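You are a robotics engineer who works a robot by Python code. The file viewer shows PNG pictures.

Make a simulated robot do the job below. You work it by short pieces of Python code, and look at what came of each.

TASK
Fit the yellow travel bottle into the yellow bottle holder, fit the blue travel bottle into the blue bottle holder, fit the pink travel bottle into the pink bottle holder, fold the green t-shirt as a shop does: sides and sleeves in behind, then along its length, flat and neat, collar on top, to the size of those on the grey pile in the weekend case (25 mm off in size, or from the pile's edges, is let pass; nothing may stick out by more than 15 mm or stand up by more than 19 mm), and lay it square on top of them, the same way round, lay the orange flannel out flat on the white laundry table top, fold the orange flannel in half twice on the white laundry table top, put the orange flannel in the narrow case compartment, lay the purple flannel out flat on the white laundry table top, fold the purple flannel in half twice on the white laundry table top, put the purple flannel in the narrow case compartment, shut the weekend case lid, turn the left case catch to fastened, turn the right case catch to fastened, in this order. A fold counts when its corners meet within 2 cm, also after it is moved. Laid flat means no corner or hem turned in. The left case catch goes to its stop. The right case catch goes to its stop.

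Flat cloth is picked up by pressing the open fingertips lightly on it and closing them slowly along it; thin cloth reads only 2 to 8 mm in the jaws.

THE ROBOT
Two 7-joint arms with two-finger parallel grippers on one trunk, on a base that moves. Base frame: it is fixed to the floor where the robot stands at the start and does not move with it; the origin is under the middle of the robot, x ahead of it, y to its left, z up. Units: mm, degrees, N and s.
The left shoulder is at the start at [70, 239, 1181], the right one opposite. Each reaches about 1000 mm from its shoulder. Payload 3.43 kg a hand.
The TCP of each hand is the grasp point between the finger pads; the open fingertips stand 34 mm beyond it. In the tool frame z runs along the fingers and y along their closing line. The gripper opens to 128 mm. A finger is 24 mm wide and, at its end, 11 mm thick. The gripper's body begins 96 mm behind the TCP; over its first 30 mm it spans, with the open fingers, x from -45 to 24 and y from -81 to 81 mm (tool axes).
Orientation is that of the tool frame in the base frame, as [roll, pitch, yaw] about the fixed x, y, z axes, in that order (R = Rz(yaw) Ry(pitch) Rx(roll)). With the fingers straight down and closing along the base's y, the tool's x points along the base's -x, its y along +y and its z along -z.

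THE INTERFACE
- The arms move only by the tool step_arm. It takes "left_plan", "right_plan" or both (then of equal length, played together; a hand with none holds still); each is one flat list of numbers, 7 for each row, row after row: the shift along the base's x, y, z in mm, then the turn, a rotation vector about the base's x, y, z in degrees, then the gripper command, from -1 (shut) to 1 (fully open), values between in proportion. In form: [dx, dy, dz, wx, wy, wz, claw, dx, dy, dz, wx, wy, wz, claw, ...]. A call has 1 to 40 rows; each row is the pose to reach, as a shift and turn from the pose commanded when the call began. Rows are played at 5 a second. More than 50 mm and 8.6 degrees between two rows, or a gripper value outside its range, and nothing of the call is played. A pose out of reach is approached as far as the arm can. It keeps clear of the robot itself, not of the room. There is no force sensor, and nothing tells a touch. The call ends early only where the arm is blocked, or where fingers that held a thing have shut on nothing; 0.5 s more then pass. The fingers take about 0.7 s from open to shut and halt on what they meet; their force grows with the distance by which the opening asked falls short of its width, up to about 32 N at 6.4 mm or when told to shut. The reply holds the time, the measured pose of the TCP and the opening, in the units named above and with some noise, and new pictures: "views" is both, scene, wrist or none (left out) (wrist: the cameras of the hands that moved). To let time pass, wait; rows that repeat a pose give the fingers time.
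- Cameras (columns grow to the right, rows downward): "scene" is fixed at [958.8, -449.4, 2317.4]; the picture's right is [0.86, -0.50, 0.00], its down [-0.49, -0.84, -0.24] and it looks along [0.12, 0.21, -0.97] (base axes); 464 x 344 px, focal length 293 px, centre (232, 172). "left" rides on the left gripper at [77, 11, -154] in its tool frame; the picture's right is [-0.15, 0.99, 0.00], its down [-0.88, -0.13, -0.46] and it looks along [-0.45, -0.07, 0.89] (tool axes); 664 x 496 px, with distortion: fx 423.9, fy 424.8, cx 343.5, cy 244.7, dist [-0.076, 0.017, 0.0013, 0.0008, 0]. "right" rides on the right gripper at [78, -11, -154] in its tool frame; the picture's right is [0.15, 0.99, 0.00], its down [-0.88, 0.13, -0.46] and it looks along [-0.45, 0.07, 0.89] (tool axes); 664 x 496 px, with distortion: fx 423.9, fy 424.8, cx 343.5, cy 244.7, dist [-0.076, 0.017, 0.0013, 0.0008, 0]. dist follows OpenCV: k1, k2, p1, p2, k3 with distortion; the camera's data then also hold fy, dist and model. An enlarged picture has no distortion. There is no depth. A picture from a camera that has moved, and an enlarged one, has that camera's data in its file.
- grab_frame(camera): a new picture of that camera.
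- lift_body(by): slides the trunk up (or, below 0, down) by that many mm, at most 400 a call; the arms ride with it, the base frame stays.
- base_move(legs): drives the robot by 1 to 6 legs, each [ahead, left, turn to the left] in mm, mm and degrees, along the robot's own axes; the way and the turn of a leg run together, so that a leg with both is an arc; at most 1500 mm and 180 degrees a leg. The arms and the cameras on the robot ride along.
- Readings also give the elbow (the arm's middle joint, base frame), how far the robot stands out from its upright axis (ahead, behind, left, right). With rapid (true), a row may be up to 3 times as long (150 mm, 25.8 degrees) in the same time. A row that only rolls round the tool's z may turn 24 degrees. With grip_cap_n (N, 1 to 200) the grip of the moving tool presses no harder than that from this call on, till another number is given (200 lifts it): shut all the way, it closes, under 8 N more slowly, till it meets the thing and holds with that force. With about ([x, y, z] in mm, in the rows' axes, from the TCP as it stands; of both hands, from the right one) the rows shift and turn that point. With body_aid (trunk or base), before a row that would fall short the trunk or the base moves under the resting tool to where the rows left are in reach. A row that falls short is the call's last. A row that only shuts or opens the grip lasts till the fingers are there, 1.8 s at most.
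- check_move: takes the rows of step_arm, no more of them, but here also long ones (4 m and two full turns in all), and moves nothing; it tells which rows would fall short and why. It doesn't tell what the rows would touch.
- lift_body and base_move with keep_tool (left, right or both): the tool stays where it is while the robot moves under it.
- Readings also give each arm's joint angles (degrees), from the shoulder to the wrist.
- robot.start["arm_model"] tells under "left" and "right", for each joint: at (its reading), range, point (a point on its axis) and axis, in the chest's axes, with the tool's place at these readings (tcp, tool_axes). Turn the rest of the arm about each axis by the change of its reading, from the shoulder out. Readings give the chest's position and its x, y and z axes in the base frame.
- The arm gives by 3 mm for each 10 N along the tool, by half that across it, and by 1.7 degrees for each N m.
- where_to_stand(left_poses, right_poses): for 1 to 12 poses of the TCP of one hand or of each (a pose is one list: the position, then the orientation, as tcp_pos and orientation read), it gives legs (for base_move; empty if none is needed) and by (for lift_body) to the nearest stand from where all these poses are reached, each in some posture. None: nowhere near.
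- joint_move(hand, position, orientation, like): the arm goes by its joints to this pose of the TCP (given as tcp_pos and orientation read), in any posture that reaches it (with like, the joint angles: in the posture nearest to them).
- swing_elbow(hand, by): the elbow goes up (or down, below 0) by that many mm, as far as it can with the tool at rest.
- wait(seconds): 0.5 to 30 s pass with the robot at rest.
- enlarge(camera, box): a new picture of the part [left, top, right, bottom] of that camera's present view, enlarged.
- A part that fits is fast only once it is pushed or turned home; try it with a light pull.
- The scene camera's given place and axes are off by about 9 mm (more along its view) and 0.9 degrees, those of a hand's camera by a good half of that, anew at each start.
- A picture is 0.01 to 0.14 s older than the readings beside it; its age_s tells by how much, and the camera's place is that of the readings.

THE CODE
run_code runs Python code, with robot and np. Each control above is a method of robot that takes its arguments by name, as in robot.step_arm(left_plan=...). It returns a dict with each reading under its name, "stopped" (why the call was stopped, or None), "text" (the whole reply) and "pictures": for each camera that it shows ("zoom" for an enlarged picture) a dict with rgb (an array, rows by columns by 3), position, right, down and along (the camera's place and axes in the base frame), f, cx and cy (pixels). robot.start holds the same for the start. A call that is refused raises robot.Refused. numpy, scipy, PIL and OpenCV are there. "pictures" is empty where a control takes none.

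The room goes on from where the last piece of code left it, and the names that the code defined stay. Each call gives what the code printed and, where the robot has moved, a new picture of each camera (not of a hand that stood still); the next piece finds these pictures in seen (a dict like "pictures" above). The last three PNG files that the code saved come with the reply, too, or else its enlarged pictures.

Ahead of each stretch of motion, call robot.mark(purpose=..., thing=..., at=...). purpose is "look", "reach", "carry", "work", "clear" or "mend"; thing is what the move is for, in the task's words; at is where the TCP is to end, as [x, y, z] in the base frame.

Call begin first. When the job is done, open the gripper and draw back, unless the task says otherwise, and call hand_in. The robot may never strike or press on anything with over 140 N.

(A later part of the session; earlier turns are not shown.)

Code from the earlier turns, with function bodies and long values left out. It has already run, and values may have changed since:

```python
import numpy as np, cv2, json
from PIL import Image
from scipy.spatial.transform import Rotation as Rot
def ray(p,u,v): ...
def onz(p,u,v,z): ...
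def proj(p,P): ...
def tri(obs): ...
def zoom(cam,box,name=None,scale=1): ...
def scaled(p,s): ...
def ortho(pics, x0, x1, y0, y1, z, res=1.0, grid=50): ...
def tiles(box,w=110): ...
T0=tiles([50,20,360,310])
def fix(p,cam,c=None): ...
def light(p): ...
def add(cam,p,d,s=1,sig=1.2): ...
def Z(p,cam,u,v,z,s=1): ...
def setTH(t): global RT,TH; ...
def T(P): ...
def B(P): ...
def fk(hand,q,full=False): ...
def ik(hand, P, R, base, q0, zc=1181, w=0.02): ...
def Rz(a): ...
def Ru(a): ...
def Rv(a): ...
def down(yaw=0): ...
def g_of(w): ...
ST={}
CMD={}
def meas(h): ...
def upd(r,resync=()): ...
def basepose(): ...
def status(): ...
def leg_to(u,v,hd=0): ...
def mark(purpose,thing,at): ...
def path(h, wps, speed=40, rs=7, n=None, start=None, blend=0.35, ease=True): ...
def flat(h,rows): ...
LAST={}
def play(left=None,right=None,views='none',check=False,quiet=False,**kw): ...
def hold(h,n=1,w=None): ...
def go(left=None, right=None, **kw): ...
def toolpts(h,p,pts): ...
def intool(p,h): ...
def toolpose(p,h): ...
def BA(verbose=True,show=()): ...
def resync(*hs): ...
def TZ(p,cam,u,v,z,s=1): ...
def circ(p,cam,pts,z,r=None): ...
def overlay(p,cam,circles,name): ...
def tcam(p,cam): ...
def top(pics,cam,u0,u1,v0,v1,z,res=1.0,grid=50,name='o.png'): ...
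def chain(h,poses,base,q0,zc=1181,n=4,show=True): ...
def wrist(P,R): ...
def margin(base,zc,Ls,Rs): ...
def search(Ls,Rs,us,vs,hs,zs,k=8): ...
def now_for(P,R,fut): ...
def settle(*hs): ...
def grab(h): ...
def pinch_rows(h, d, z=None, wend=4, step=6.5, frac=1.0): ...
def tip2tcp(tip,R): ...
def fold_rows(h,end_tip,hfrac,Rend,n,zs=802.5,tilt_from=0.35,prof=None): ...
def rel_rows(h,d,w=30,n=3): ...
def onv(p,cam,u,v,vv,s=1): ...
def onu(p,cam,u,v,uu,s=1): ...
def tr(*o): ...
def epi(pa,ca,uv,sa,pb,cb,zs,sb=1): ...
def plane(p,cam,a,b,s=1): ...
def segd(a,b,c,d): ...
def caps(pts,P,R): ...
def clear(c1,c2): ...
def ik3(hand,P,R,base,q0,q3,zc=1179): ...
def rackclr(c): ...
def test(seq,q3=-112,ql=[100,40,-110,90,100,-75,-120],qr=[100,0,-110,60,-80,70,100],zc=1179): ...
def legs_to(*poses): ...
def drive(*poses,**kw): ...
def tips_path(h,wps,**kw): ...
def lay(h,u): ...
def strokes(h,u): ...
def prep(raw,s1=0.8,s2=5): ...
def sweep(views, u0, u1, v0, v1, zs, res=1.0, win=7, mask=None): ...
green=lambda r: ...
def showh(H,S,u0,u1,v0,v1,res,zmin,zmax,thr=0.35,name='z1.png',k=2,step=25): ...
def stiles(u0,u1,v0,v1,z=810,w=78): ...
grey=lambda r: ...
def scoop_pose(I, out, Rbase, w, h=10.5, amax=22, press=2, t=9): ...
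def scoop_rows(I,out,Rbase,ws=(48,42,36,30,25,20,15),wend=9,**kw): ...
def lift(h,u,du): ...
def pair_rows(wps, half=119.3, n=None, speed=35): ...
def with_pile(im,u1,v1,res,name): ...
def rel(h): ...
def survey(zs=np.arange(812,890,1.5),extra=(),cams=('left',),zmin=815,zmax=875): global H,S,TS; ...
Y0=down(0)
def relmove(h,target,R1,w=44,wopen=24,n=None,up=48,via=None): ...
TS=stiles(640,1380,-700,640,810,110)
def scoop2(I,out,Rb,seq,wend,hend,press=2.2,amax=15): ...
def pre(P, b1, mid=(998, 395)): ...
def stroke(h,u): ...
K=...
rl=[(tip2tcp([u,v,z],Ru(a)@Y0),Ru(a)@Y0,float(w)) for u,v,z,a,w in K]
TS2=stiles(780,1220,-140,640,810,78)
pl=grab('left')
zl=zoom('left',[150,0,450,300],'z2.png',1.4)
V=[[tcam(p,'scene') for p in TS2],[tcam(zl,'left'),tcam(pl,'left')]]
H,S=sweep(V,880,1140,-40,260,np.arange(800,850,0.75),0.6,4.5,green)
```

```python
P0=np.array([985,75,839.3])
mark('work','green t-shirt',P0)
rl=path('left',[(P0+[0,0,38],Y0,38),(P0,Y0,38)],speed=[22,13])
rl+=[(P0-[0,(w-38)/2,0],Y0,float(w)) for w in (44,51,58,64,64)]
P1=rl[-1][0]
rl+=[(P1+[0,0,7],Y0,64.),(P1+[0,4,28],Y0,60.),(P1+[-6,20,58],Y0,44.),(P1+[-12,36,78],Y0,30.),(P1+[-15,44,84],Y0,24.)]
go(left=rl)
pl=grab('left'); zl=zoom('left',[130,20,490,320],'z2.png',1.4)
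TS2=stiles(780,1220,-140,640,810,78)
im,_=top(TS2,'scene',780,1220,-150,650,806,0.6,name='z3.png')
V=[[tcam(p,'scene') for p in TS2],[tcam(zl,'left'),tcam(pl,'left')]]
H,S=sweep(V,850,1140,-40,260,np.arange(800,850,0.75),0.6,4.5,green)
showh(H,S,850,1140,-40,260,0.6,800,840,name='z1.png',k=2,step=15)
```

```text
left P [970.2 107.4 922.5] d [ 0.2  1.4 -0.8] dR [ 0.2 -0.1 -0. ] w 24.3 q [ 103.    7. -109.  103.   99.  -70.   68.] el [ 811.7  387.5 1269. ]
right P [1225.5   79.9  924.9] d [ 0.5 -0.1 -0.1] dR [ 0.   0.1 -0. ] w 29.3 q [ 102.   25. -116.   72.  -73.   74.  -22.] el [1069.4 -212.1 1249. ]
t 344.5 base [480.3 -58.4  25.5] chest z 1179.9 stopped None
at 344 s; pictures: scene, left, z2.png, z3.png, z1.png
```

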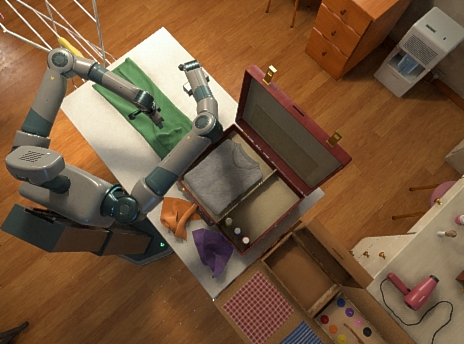

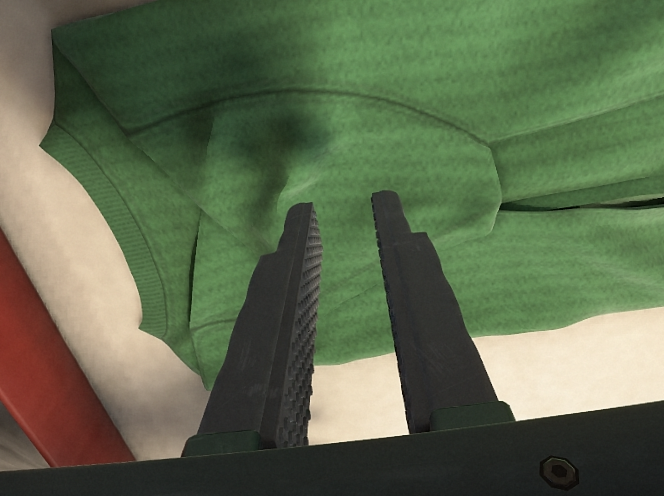

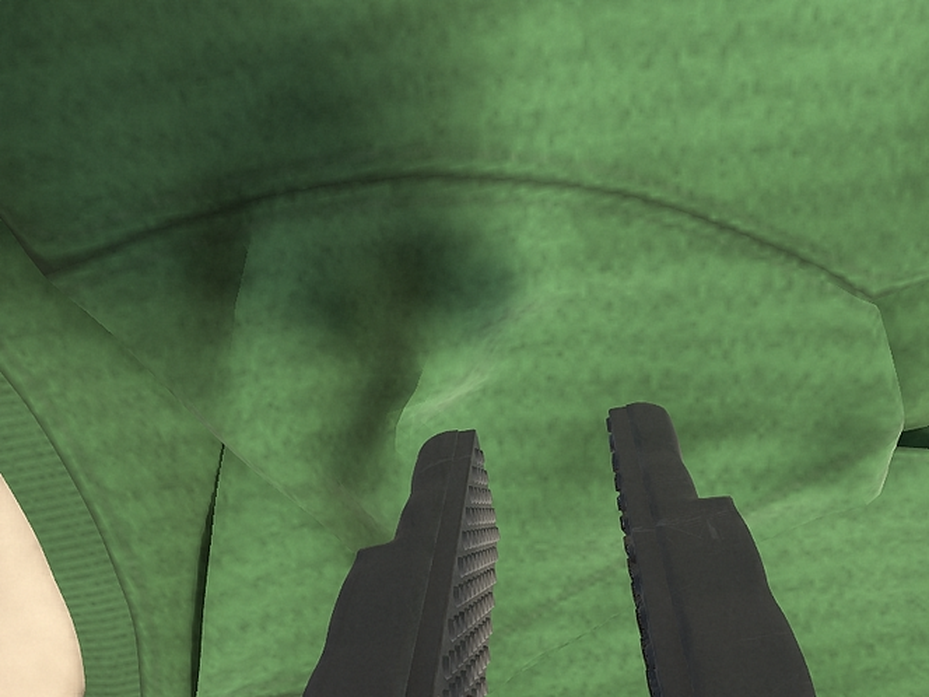

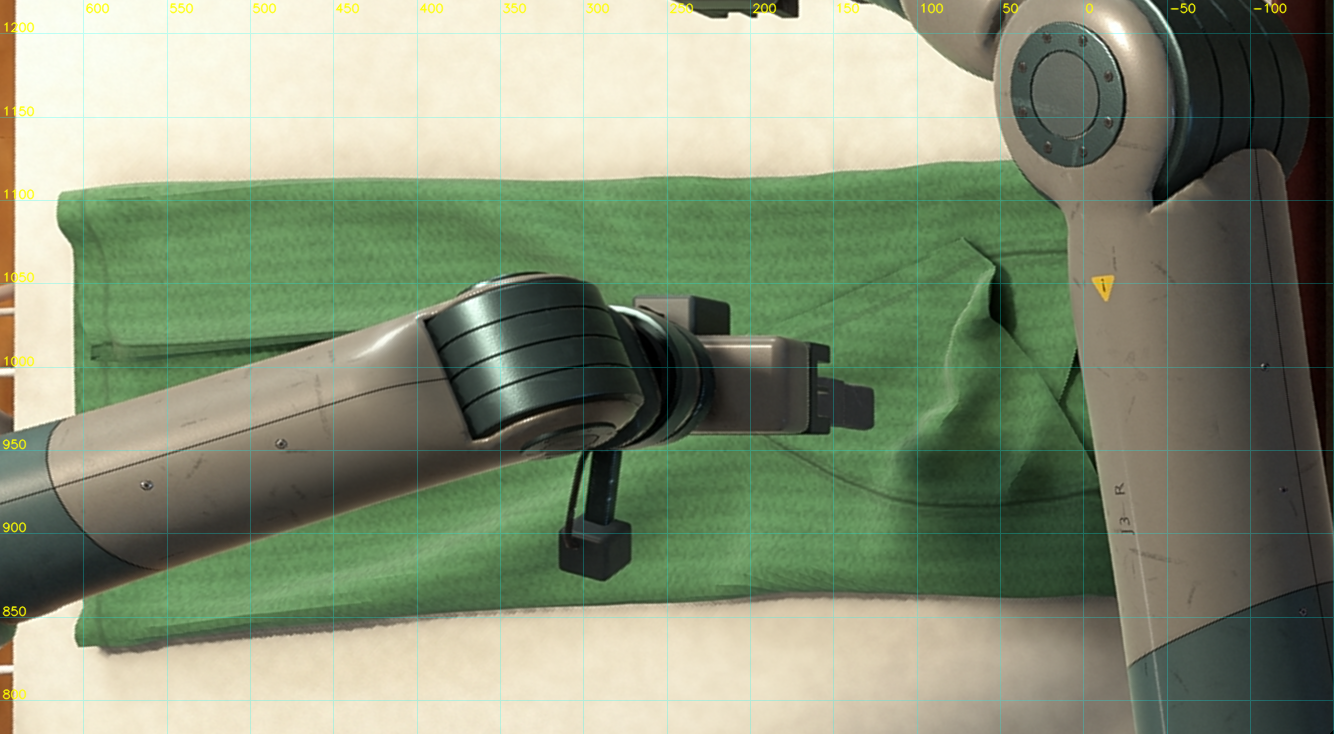

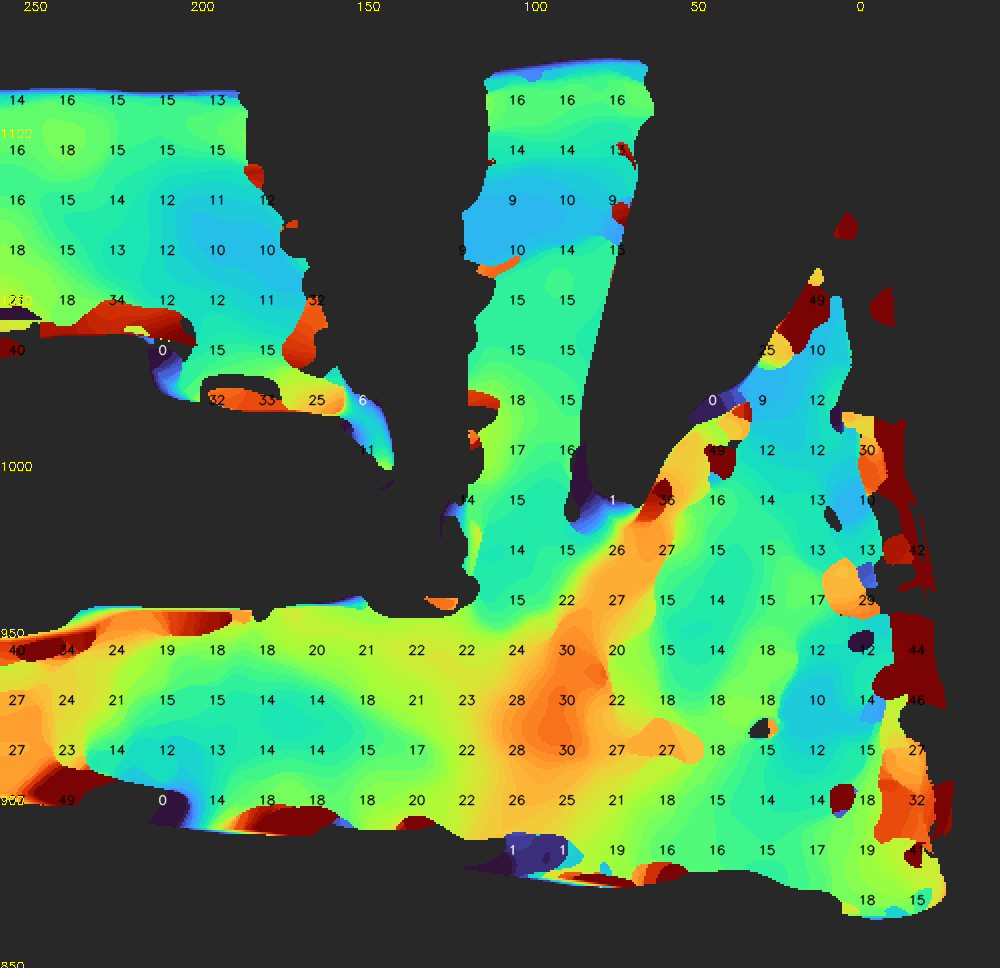

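```python
def pats(h,pts,R,w=13,zup=866,first=None,last=None):
    rows=[]; cur=CMD[h]
    for i,(u,v,z) in enumerate(pts):
        Rk=R[i] if isinstance(R,list) else R
        up=np.array([u,v,max(zup,z+22)],float); dn=np.array([u,v,z],float)
        d=np.linalg.norm(up-np.array(cur[0])); a=np.degrees(Rot.from_matrix(Rk@cur[1].T).magnitude())
        if d>42 or a>7: rows+=path(h,[(up,Rk,w)],start=cur,speed=40)
        else: rows+=[(up,Rk,float(w))]
        rows+=[(dn+[0,0,7],Rk,float(w)),(dn,Rk,float(w)),(dn,Rk,float(w)),(up-[0,0,3],Rk,float(w))]
        cur=rows[-1]
    return rows
mark('work','green t-shirt',[922,92,839])
rl=pats('left',[(1040,58,839.5),(962,76,839.5),(934,92,840),(912,84,840),(932,135,840),(960,182,840)],Y0,zup=870)
rl+=path('left',[([900,230,925],Y0,40)],start=rl[-1])
print(len(rl))
go(left=rl)
pl=grab('left')
TS2=stiles(780,1220,-140,640,810,78)
im,_=top(TS2,'scene',780,1220,-150,650,806,0.6,name='z3.png')
V=[[tcam(p,'scene') for p in TS2],[tcam(pl,'left')]]
H,S=sweep(V,830,1140,-40,400,np.arange(800,850,0.75),0.8,5,green)
showh(H,S,830,1140,-40,400,0.8,800,840,name='z1.png',k=2,step=20)
```

```text
45
left P [900.3 231.2 924. ] d [ 0.3  1.2 -1. ] dR [-0.1  0.  -0. ] w 39.9 q [ 107.   25. -115.  118.   96.  -68.   63.] el [ 725.1  494.3 1287. ]
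right P [1225.3   80.6  924.6] d [ 0.3  0.6 -0.4] dR [-0.   0.1  0.1] w 29.3 q [ 102.   25. -116.   72.  -73.   74.  -22.] el [1069.4 -212.1 1249. ]
t 355.2 base [480.3 -58.4  25.5] chest z 1180.8 stopped None
at 355 s; pictures: scene, left, z3.png, z1.png
```

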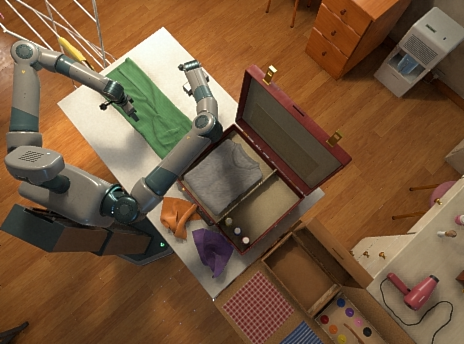

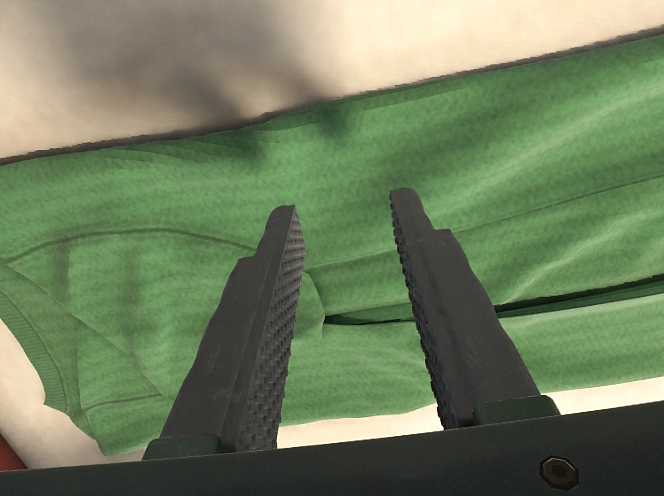

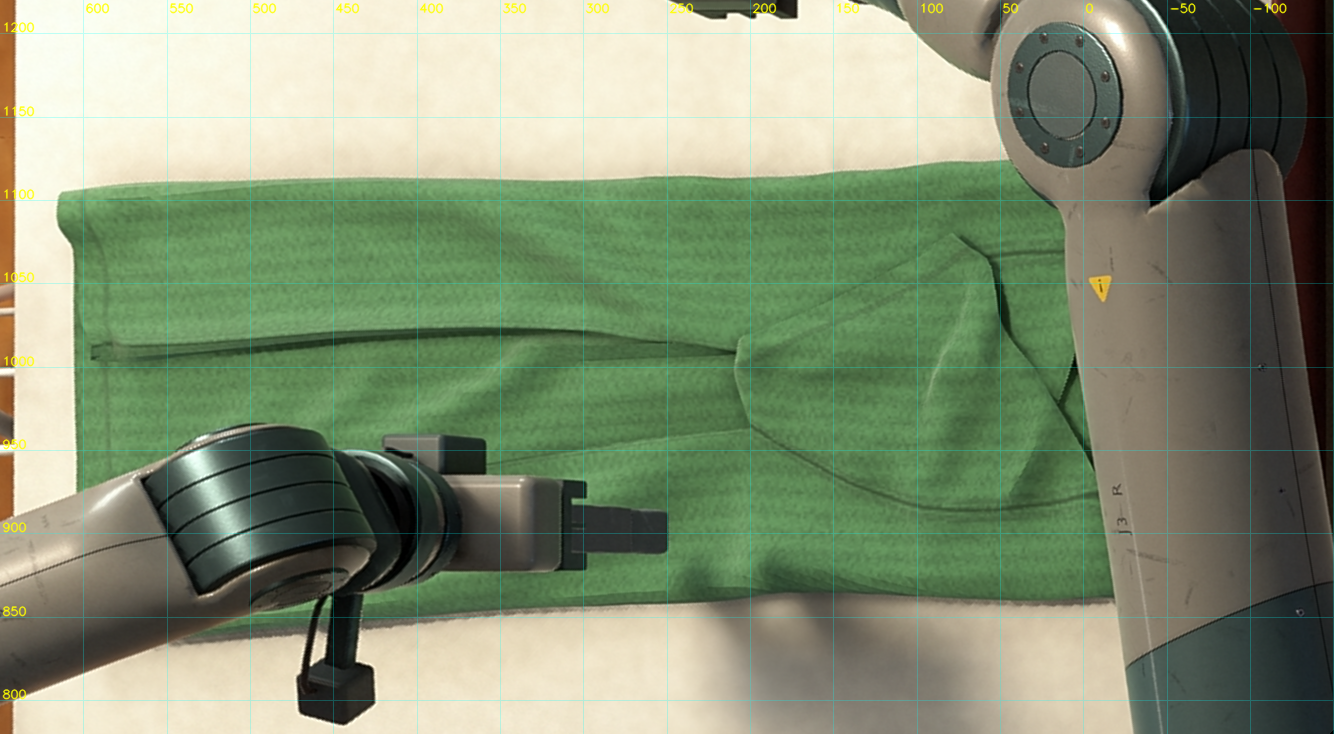

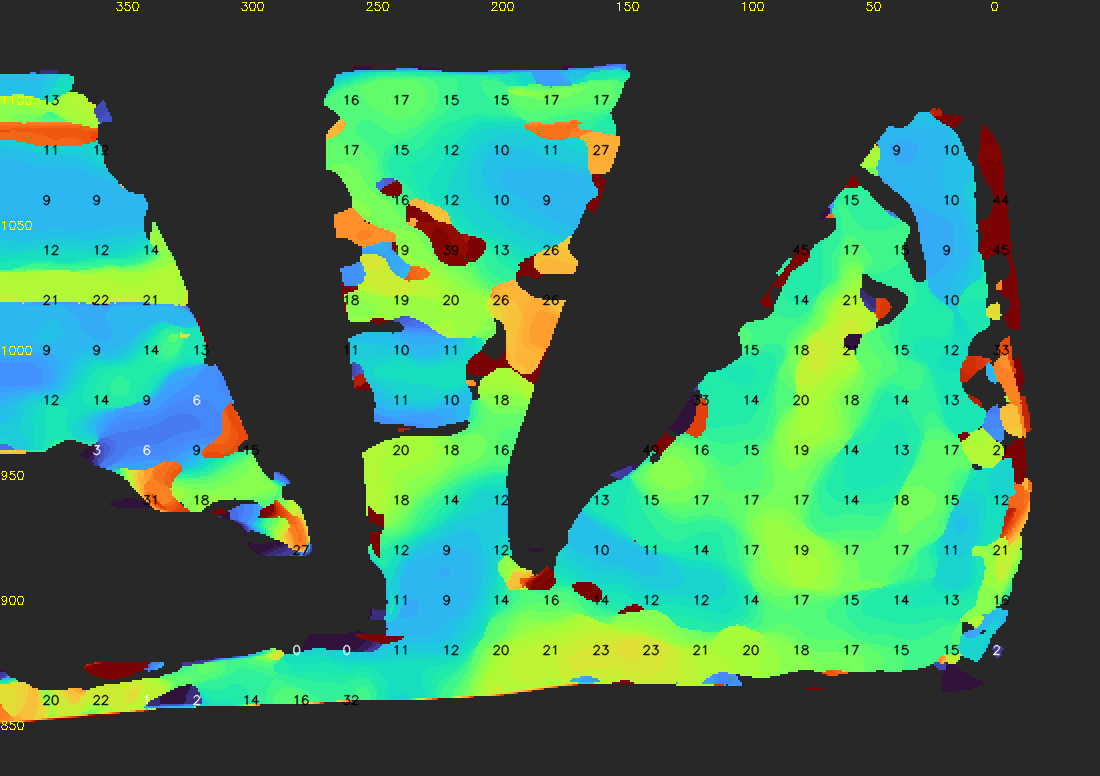

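```python
opv=np.array([0,1.,0])
Lp=[scoop_pose([850,570,805],opv,Y0,w,h=5.2,amax=8) for w in (42,25,7)]
Rp=[scoop_pose([1088,577,805],opv,Y0,w,h=5.2,amax=8) for w in (42,25,7)]
res=[]
for u in (500,530,560):
  for v in (50,80,110):
    for hd in (45,52,60,68):
        bb=(u,v,hd); m=margin(bb,1179,Lp,Rp)
        if m<0: continue
        ql,el,pts=ik3('left',Lp[1][0],Lp[1][1],bb,[97,27,-114,98,93,-68,24],-112,1179)
        res.append((round(rackclr(caps(pts,*Lp[1])[:2])),round(m),bb,np.round(ql),round(el)))
res.sort(key=lambda r:-min(r[0],2*r[1]+10))
for r in res[:12]: print(r)
print([rackclr(caps(pts,*p)[2:]) for p in Lp])
```

```text
(18, 30, (500, 50, 60), array([  91.,    6., -112.,   72.,  107.,  -70.,    1.]), 0)
(18, 62, (500, 50, 68), array([  90.,   -6., -112.,   61.,  110.,  -72.,   -6.]), 0)
(18, 85, (500, 80, 68), array([  91.,   -6., -112.,   67.,  109.,  -70.,   -1.]), 0)
(18, 76, (530, 50, 68), array([  91.,   -1., -112.,   69.,  108.,  -70.,   -3.]), 0)
(18, 102, (530, 80, 68), array([  92.,   -1., -112.,   74.,  107.,  -69.,    2.]), 0)
(18, 89, (560, 50, 68), array([  92.,    3., -112.,   75.,  106.,  -69.,   -1.]), 0)
(17, 43, (530, 50, 60), array([  92.,   10., -112.,   78.,  105.,  -69.,    4.]), 0)
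(15, 101, (500, 110, 68), array([  92.,   -6., -112.,   72.,  108.,  -69.,    5.]), 0)
(15, 116, (560, 80, 68), array([  92.,    3., -112.,   80.,  105.,  -68.,    5.]), 0)
(13, 56, (560, 50, 60), array([  92.,   14., -112.,   84.,  103.,  -68.,    6.]), 0)
(12, 56, (500, 80, 60), array([  92.,    6., -112.,   77.,  106.,  -68.,    6.]), 0)
(10, 126, (530, 110, 68), array([  92.,   -2., -112.,   79.,  106.,  -68.,    7.]), 0)
[np.float64(-5.822134607663088), np.float64(-2.6285463393978716), np.float64(6.283866279276253)]
at 355 s; pictures: none, as the robot has not moved
```

```python
b3=(510,45,58)
PL,RL=now_for([850,562,915],Y0,b3); PR,RR=now_for([1088,562,915],Y0,b3)
mark('reach','green t-shirt',[850,562,915])
go(left=path('left',[(PL,RL,40)],n=10),right=path('right',[(PR,RR,42)],n=10))
TSa=stiles(780,1220,-140,640,810,78)
im,_=top(TSa,'scene',780,1220,-150,650,806,0.6,name='z1.png')
drive(b3)
TS2=stiles(780,1220,-140,640,810,78)
im,_=top(TS2,'scene',780,1220,-150,650,806,0.6,name='z3.png')
a,_=top([grab('left')],'left',790,950,490,650,805,0.3,grid=20,name=None)
b,_=top([grab('right')],'right',1000,1160,490,650,805,0.3,grid=20,name=None)
Image.fromarray(np.hstack([a,b])).save('z2.png')
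```

```text
left P [1044.8  195.2  914.4] d [-0.1  0.4 -0.6] dR [ 0.3 -0.1  0.2] w 39.9 q [ 101.   11. -110.   88.  101.  -73.   16.] el [ 801.1  413.7 1248. ]
right P [1246.1   67.1  914.8] d [ 0.4  0.2 -0.2] dR [-0.2  0.1 -0. ] w 40.7 q [  99.   26. -112.   69.  -76.   76.  -82.] el [1073.2 -219.  1228. ]
t 358.0 base [480.3 -58.4  25.5] chest z 1179.5 stopped None
left settled [849.7 562.5 914. ]
right settled [1088.6  561.6  914.3]
left P [849.7 562.4 914. ] d [-0.  -0.1  0. ] dR [0.  0.  0.1] w 39.9 q [ 101.   11. -110.   88.  101.  -73.   16.] el [ 527.2  615.  1247. ]
right P [1088.6  561.5  914.5] d [ 0.  -0.   0.2] dR [-0.  0.  0.] w 40.7 q [  99.   26. -112.   69.  -76.   76.  -82.] el [1095.9  227.1 1228. ]
t 360.4 base [506.9  47.6  57.7] chest z 1179.5 stopped None
at 360 s; pictures: scene, right, left, z1.png, z3.png, z2.png
```

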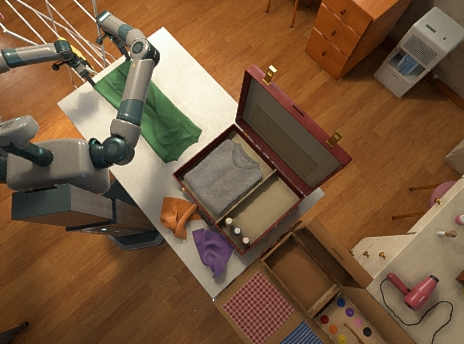

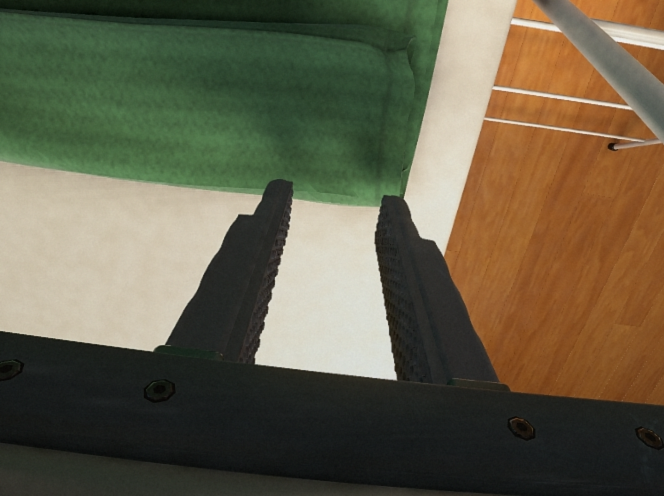

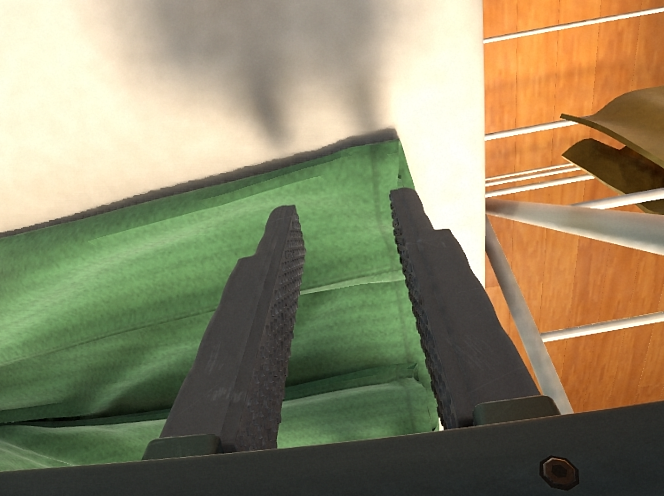

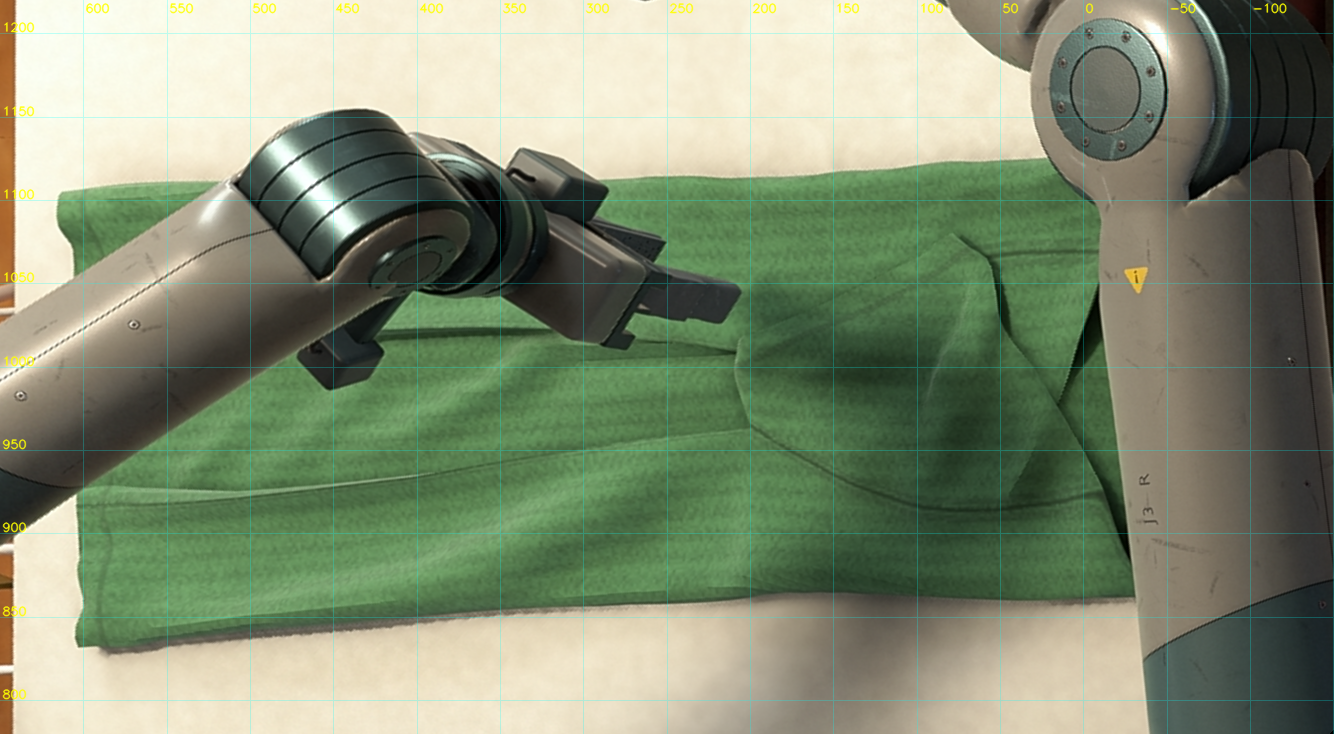

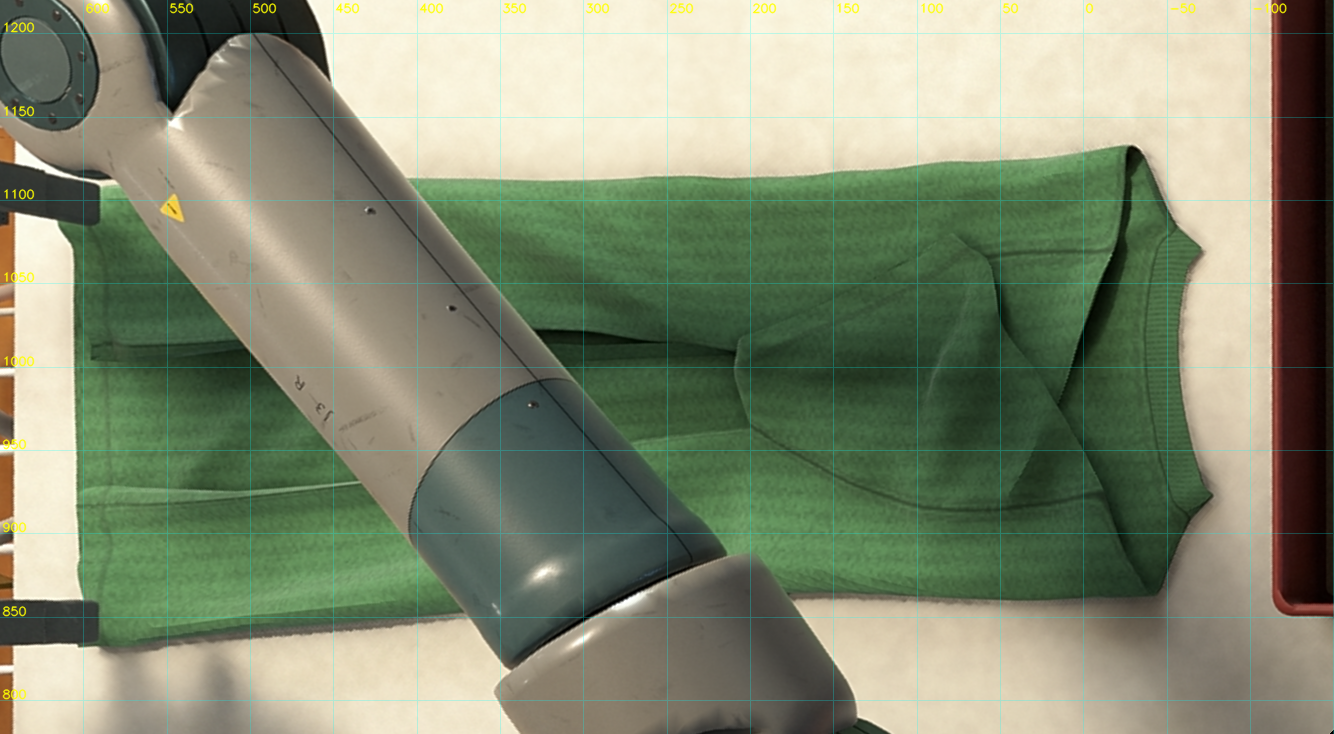

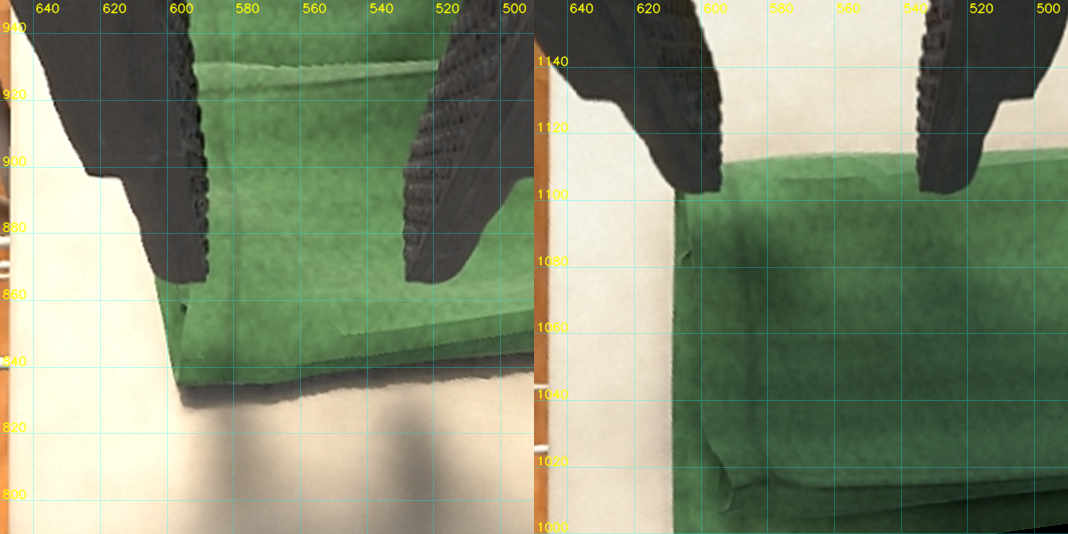

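```python
IL=np.array([858,570,805.]); IR=np.array([1084,576,805.])
PL,RL=scoop_pose(IL,opv,Y0,39,h=4.2,press=2.2,amax=8); PR,RR=scoop_pose(IR,opv,Y0,39,h=4.6,press=2.2,amax=8)
mark('reach','green t-shirt',PL)
rl=path('left',[(PL+[0,-2,32],RL,39),(PL,RL,39)],speed=[24,13],n=8)
rr=path('right',[(PR+[0,-2,32],RR,39),(PR,RR,39)],speed=[24,13],n=8)
go(left=rl,right=rr)
```

```text
left P [858.8 590.4 838.2] d [ 0.8 -2.   3.2] dR [1.9 0.4 0.2] w 39.9 q [  92.    9. -111.   77.  100.  -70.    8.] el [ 538.4  615.  1187.1]
right P [1084.6  597.5  836.9] d [ 0.6 -1.2  2.1] dR [ 0.2  0.1 -0.1] w 37.8 q [  89.   14. -112.   47.  -75.   79.  -92.] el [1040.6  292.8 1163. ]
t 362.6 base [507.   47.7  57.6] chest z 1180.5 stopped None
at 363 s; pictures: scene, right, left
```

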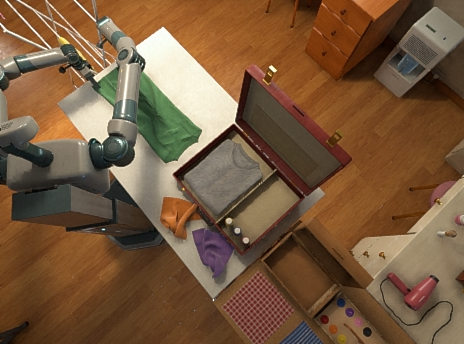

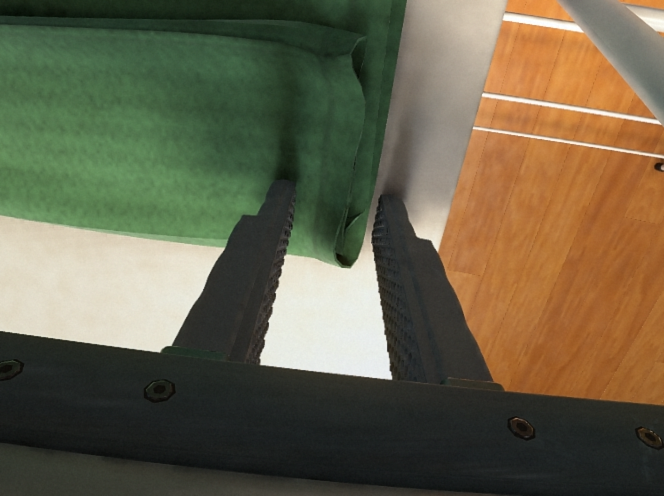

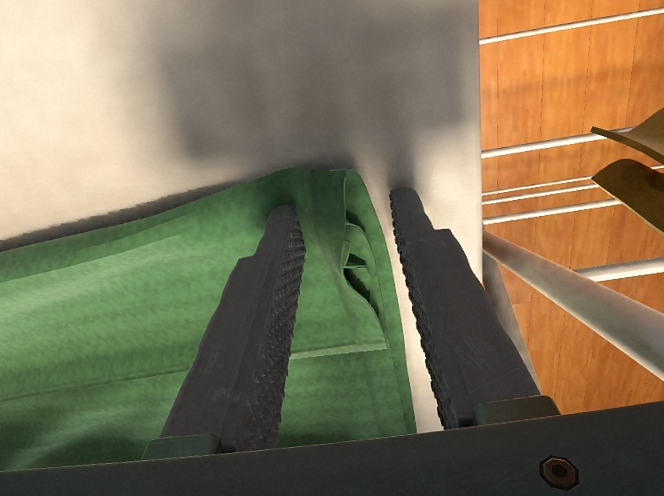

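```python
zoom('scene',[20,20,130,102],'z1.png',2.2)
P,R=toolpose(grab('left'),'left'); print(P,np.degrees(Rot.from_matrix(R@CMD['left'][1].T).as_rotvec()))
ql,el,pts=ik3('left',CMD['left'][0],CMD['left'][1],basepose(),list(ST['left_joint angles']),-111,1180); print(np.round(ql,1),ST['left_joint angles'],np.round(pts))
print(LAST['r']['text'][:1500])
```

```text
[858.8 590.4 838.3] [1.9 0.4 0.1]
[  91.2    9.4 -111.    75.2  102.3  -69.9    5. ] [92.4, 9.3, -111.4, 77.4, 100.4, -70.0, 7.6] [[ 406.  195. 1180.]
 [ 342.  236. 1180.]
 [ 393.  354. 1184.]
 [ 538.  619. 1179.]
 [ 644.  639. 1147.]
 [ 858.  613. 1070.]
 [ 858.  608. 1015.]]
t: 362.6
left_tcp_pos: [741.8, 732.1, 838.2]
left_orientation: [-176.9, -0.4, -169.7]
left_gripper_width: 39.9
left_joint angles: [92.4, 9.3, -111.4, 77.4, 100.4, -70.0, 7.6]
left_elbow: [422.0, 700.0, 1187.1]
right_tcp_pos: [962.8, 778.7, 836.9]
right_orientation: [-174.7, -0.1, -170.0]
right_gripper_width: 37.8
right_joint angles: [89.3, 14.5, -112.2, 47.0, -75.1, 78.6, -91.6]
right_elbow: [973.0, 471.0, 1163.0]
left joints allow a turn about the tool's z of: [170.0, -180.0]
right joints allow a turn about the tool's z of: [270.0, -80.0]
trunk travel left (down, up): [-660.0, 280.0]
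robot x, y, heading: [490.7, 136.0, 67.7]
stands out: [850.0, 300.0, 360.0, 400.0]
chest position: [496.2, 137.8, 1180.5]
chest axes: [[0.3755, 0.9268, -0.0035], [-0.9268, 0.3755, 0.0009], [0.0021, 0.0029, 1.0]]
at 363 s; pictures: z1.png
```

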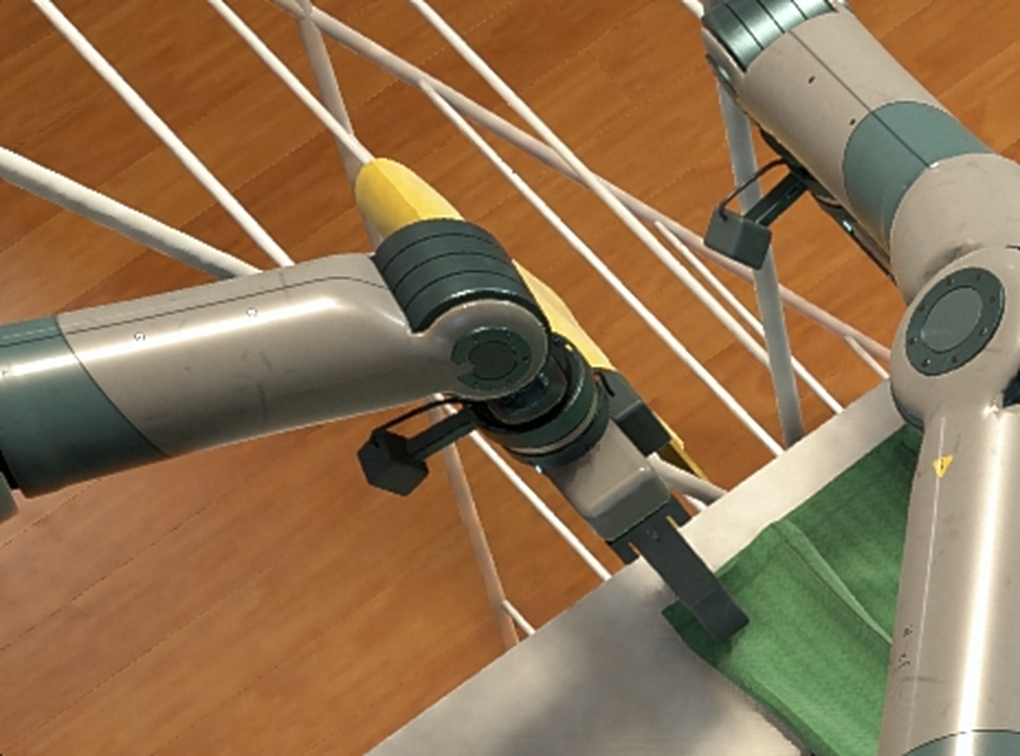

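```python
p0=robot.start['pictures']['scene']['rgb']; p1=grab('scene')['rgb']
A=np.hstack([cv2.resize(p[0:130,0:150],None,fx=4,fy=4,interpolation=cv2.INTER_CUBIC) for p in (p0,p1)])
Image.fromarray(A).save('z1.png')
d=np.abs(p0[:130,:150].astype(int)-p1[:130,:150].astype(int)).clip(0,80)*3
Image.fromarray(cv2.resize(d.astype(np.uint8),None,fx=6,fy=6,interpolation=cv2.INTER_NEAREST)).save('z2.png')
pl=grab('left'); pr=grab('right'); zs=zoom('scene',[0,0,130,97],'z3.png',2.2)
```

```text
at 363 s; pictures: z1.png, z2.png, z3.png
```

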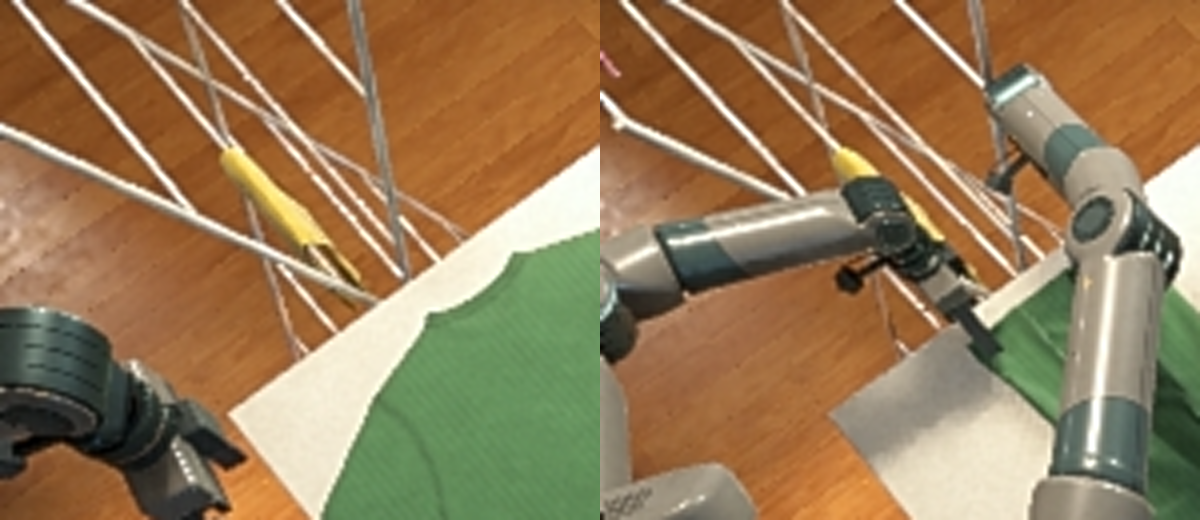

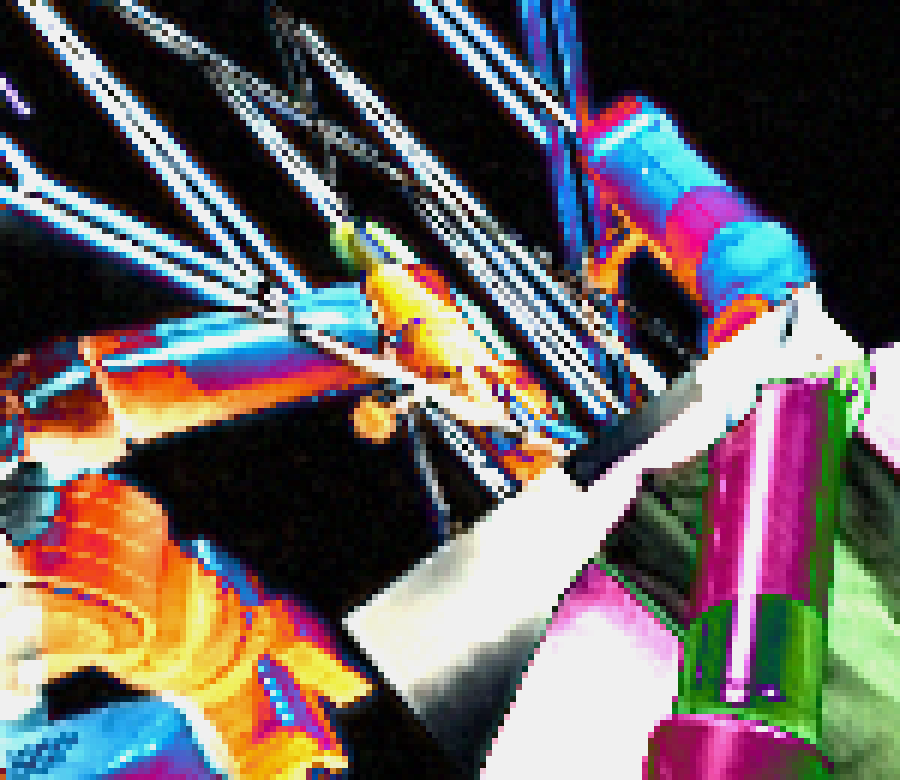

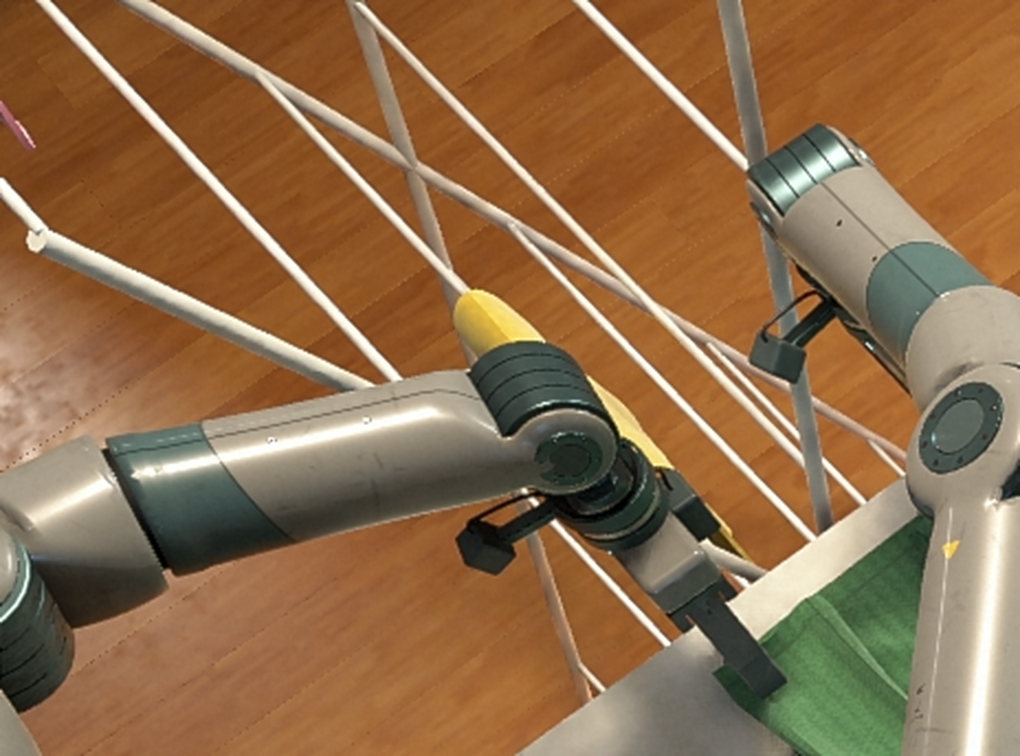

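```python
Rb=Ru(5)@Y0
mark('mend','green t-shirt',tip2tcp([858,587,812],Rb))
go(left=tips_path('left',[([858,587,812],Rb,39)],n=9))
robot.wait(seconds=1.0)
p1=grab('scene')['rgb']
d=np.abs(p0[:130,:150].astype(int)-p1[:130,:150].astype(int)).clip(0,80)*3
Image.fromarray(cv2.resize(d.astype(np.uint8),None,fx=6,fy=6,interpolation=cv2.INTER_NEAREST)).save('z2.png')
zs2=zoom('scene',[0,0,130,97],'z3.png',2.2)
```

```text
left P [858.2 583.1 846.4] d [ 0.2 -0.9  0.5] dR [-0.2 -0.1 -0. ] w 39.9 q [  96.    8. -114.   84.   93.  -69.   17.] el [ 544.7  610.8 1209. ]
right P [1084.6  597.8  836.9] d [ 0.6 -0.9  2.1] dR [ 0.1  0.1 -0.2] w 37.4 q [  89.   15. -112.   47.  -75.   79.  -91.] el [1040.6  292.8 1164. ]
t 364.8 base [507.   47.7  57.6] chest z 1180.4 stopped None
at 366 s; pictures: scene, left, z2.png, z3.png
```

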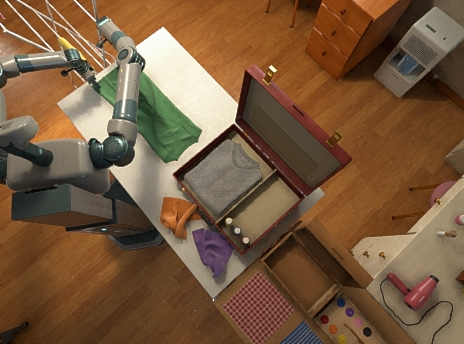

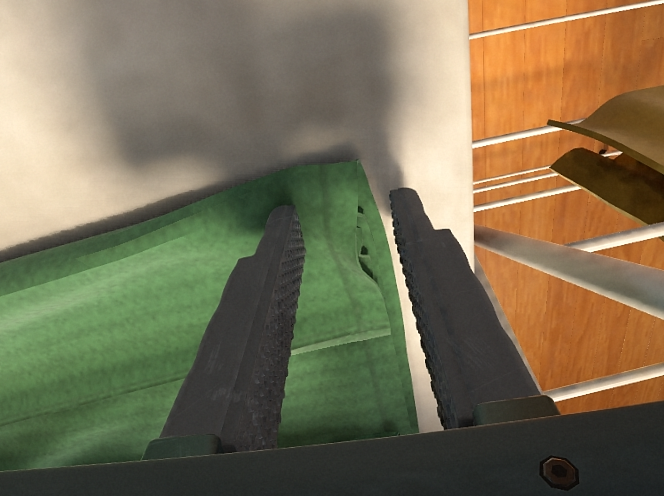

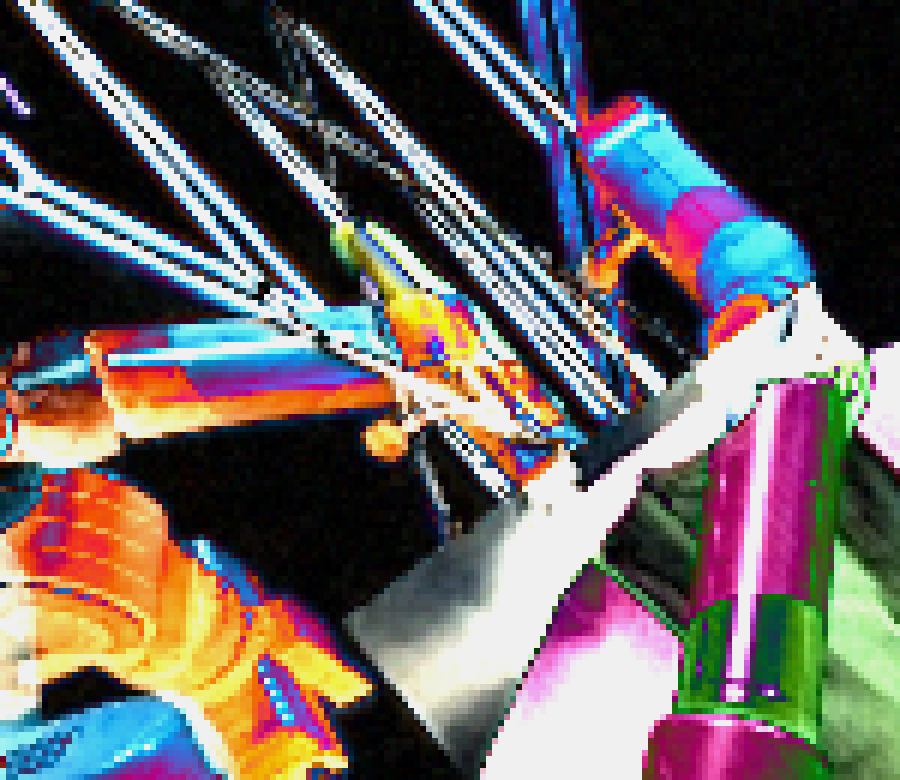

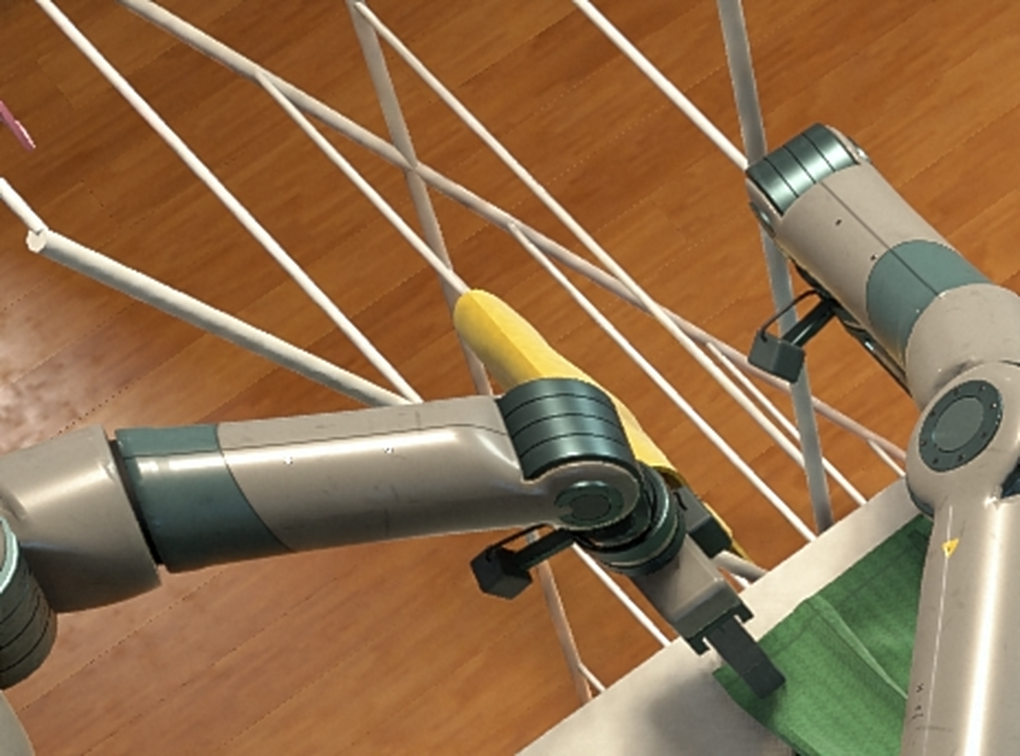

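```python
names=[k for k,v in globals().items() if (isinstance(v,dict) and 'rgb' in v) or (isinstance(v,list) and len(v) and isinstance(v[0],dict) and 'rgb' in v[0])]
print(names)
def reproj(pics,box,k=6):
    # draw zoom tiles into the scene picture's pixel grid
    xs,ys=np.meshgrid(np.arange(box[0],box[2],1/k),np.arange(box[1],box[3],1/k))
    S=robot.start['pictures']['scene']
    D=np.array(S['along'])+((xs-S['cx'])/S['f'])[...,None]*np.array(S['right'])+((ys-S['cy'])/S['f'])[...,None]*np.array(S['down'])
    out=np.zeros(xs.shape+(3,),np.uint8)
    for p in pics:
        z=D@np.array(p['along']); x=D@np.array(p['right'])/z*p['f']+p['cx']; y=D@np.array(p['down'])/z*p['f']+p['cy']
        m=(x>0)&(y>0)&(x<p['rgb'].shape[1]-1)&(y<p['rgb'].shape[0]-1)
        out[m]=cv2.remap(p['rgb'],x.astype(np.float32),y.astype(np.float32),cv2.INTER_LINEAR)[m]
    return out
bx=[40,10,130,100]
now=[zoom('scene',[40,10,160,100])]
Image.fromarray(np.hstack([reproj(T0,bx,4),reproj(TS,bx,4),reproj(TSa,bx,4),reproj(now,bx,4)])).save('z1.png')
```

```text
['p', 'S0', 'L0', 'R0', 'za', 'zb', 'zl1', 'zr1', 'zr2', 'zs1', 'zs2', 'T0', 'zl2', 'zl3', 'zl4', 'zl5', 'zs3', 'zs4', 'zs5', 'zr3', 'zr4', 'zh', 'zy', 'zy2', 'a1', 'a2', 'a3', 'a4', 'a5', 'a6', 'b4', 'g1', 'g2', 'g3', 'g4', 'g5', 'blueview', 'g1b', 'pinkview', 'zl', 'zr', 'TT', 'z2', 'zlid', 'pl', 'pr', 'z1', 'z3', 'ps', 'pileview', 'hemview', 'TS', 'TP', 'TS2', 'zs', 'zl0', 'zr_a', 'TSa']
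at 366 s; pictures: z1.png
```

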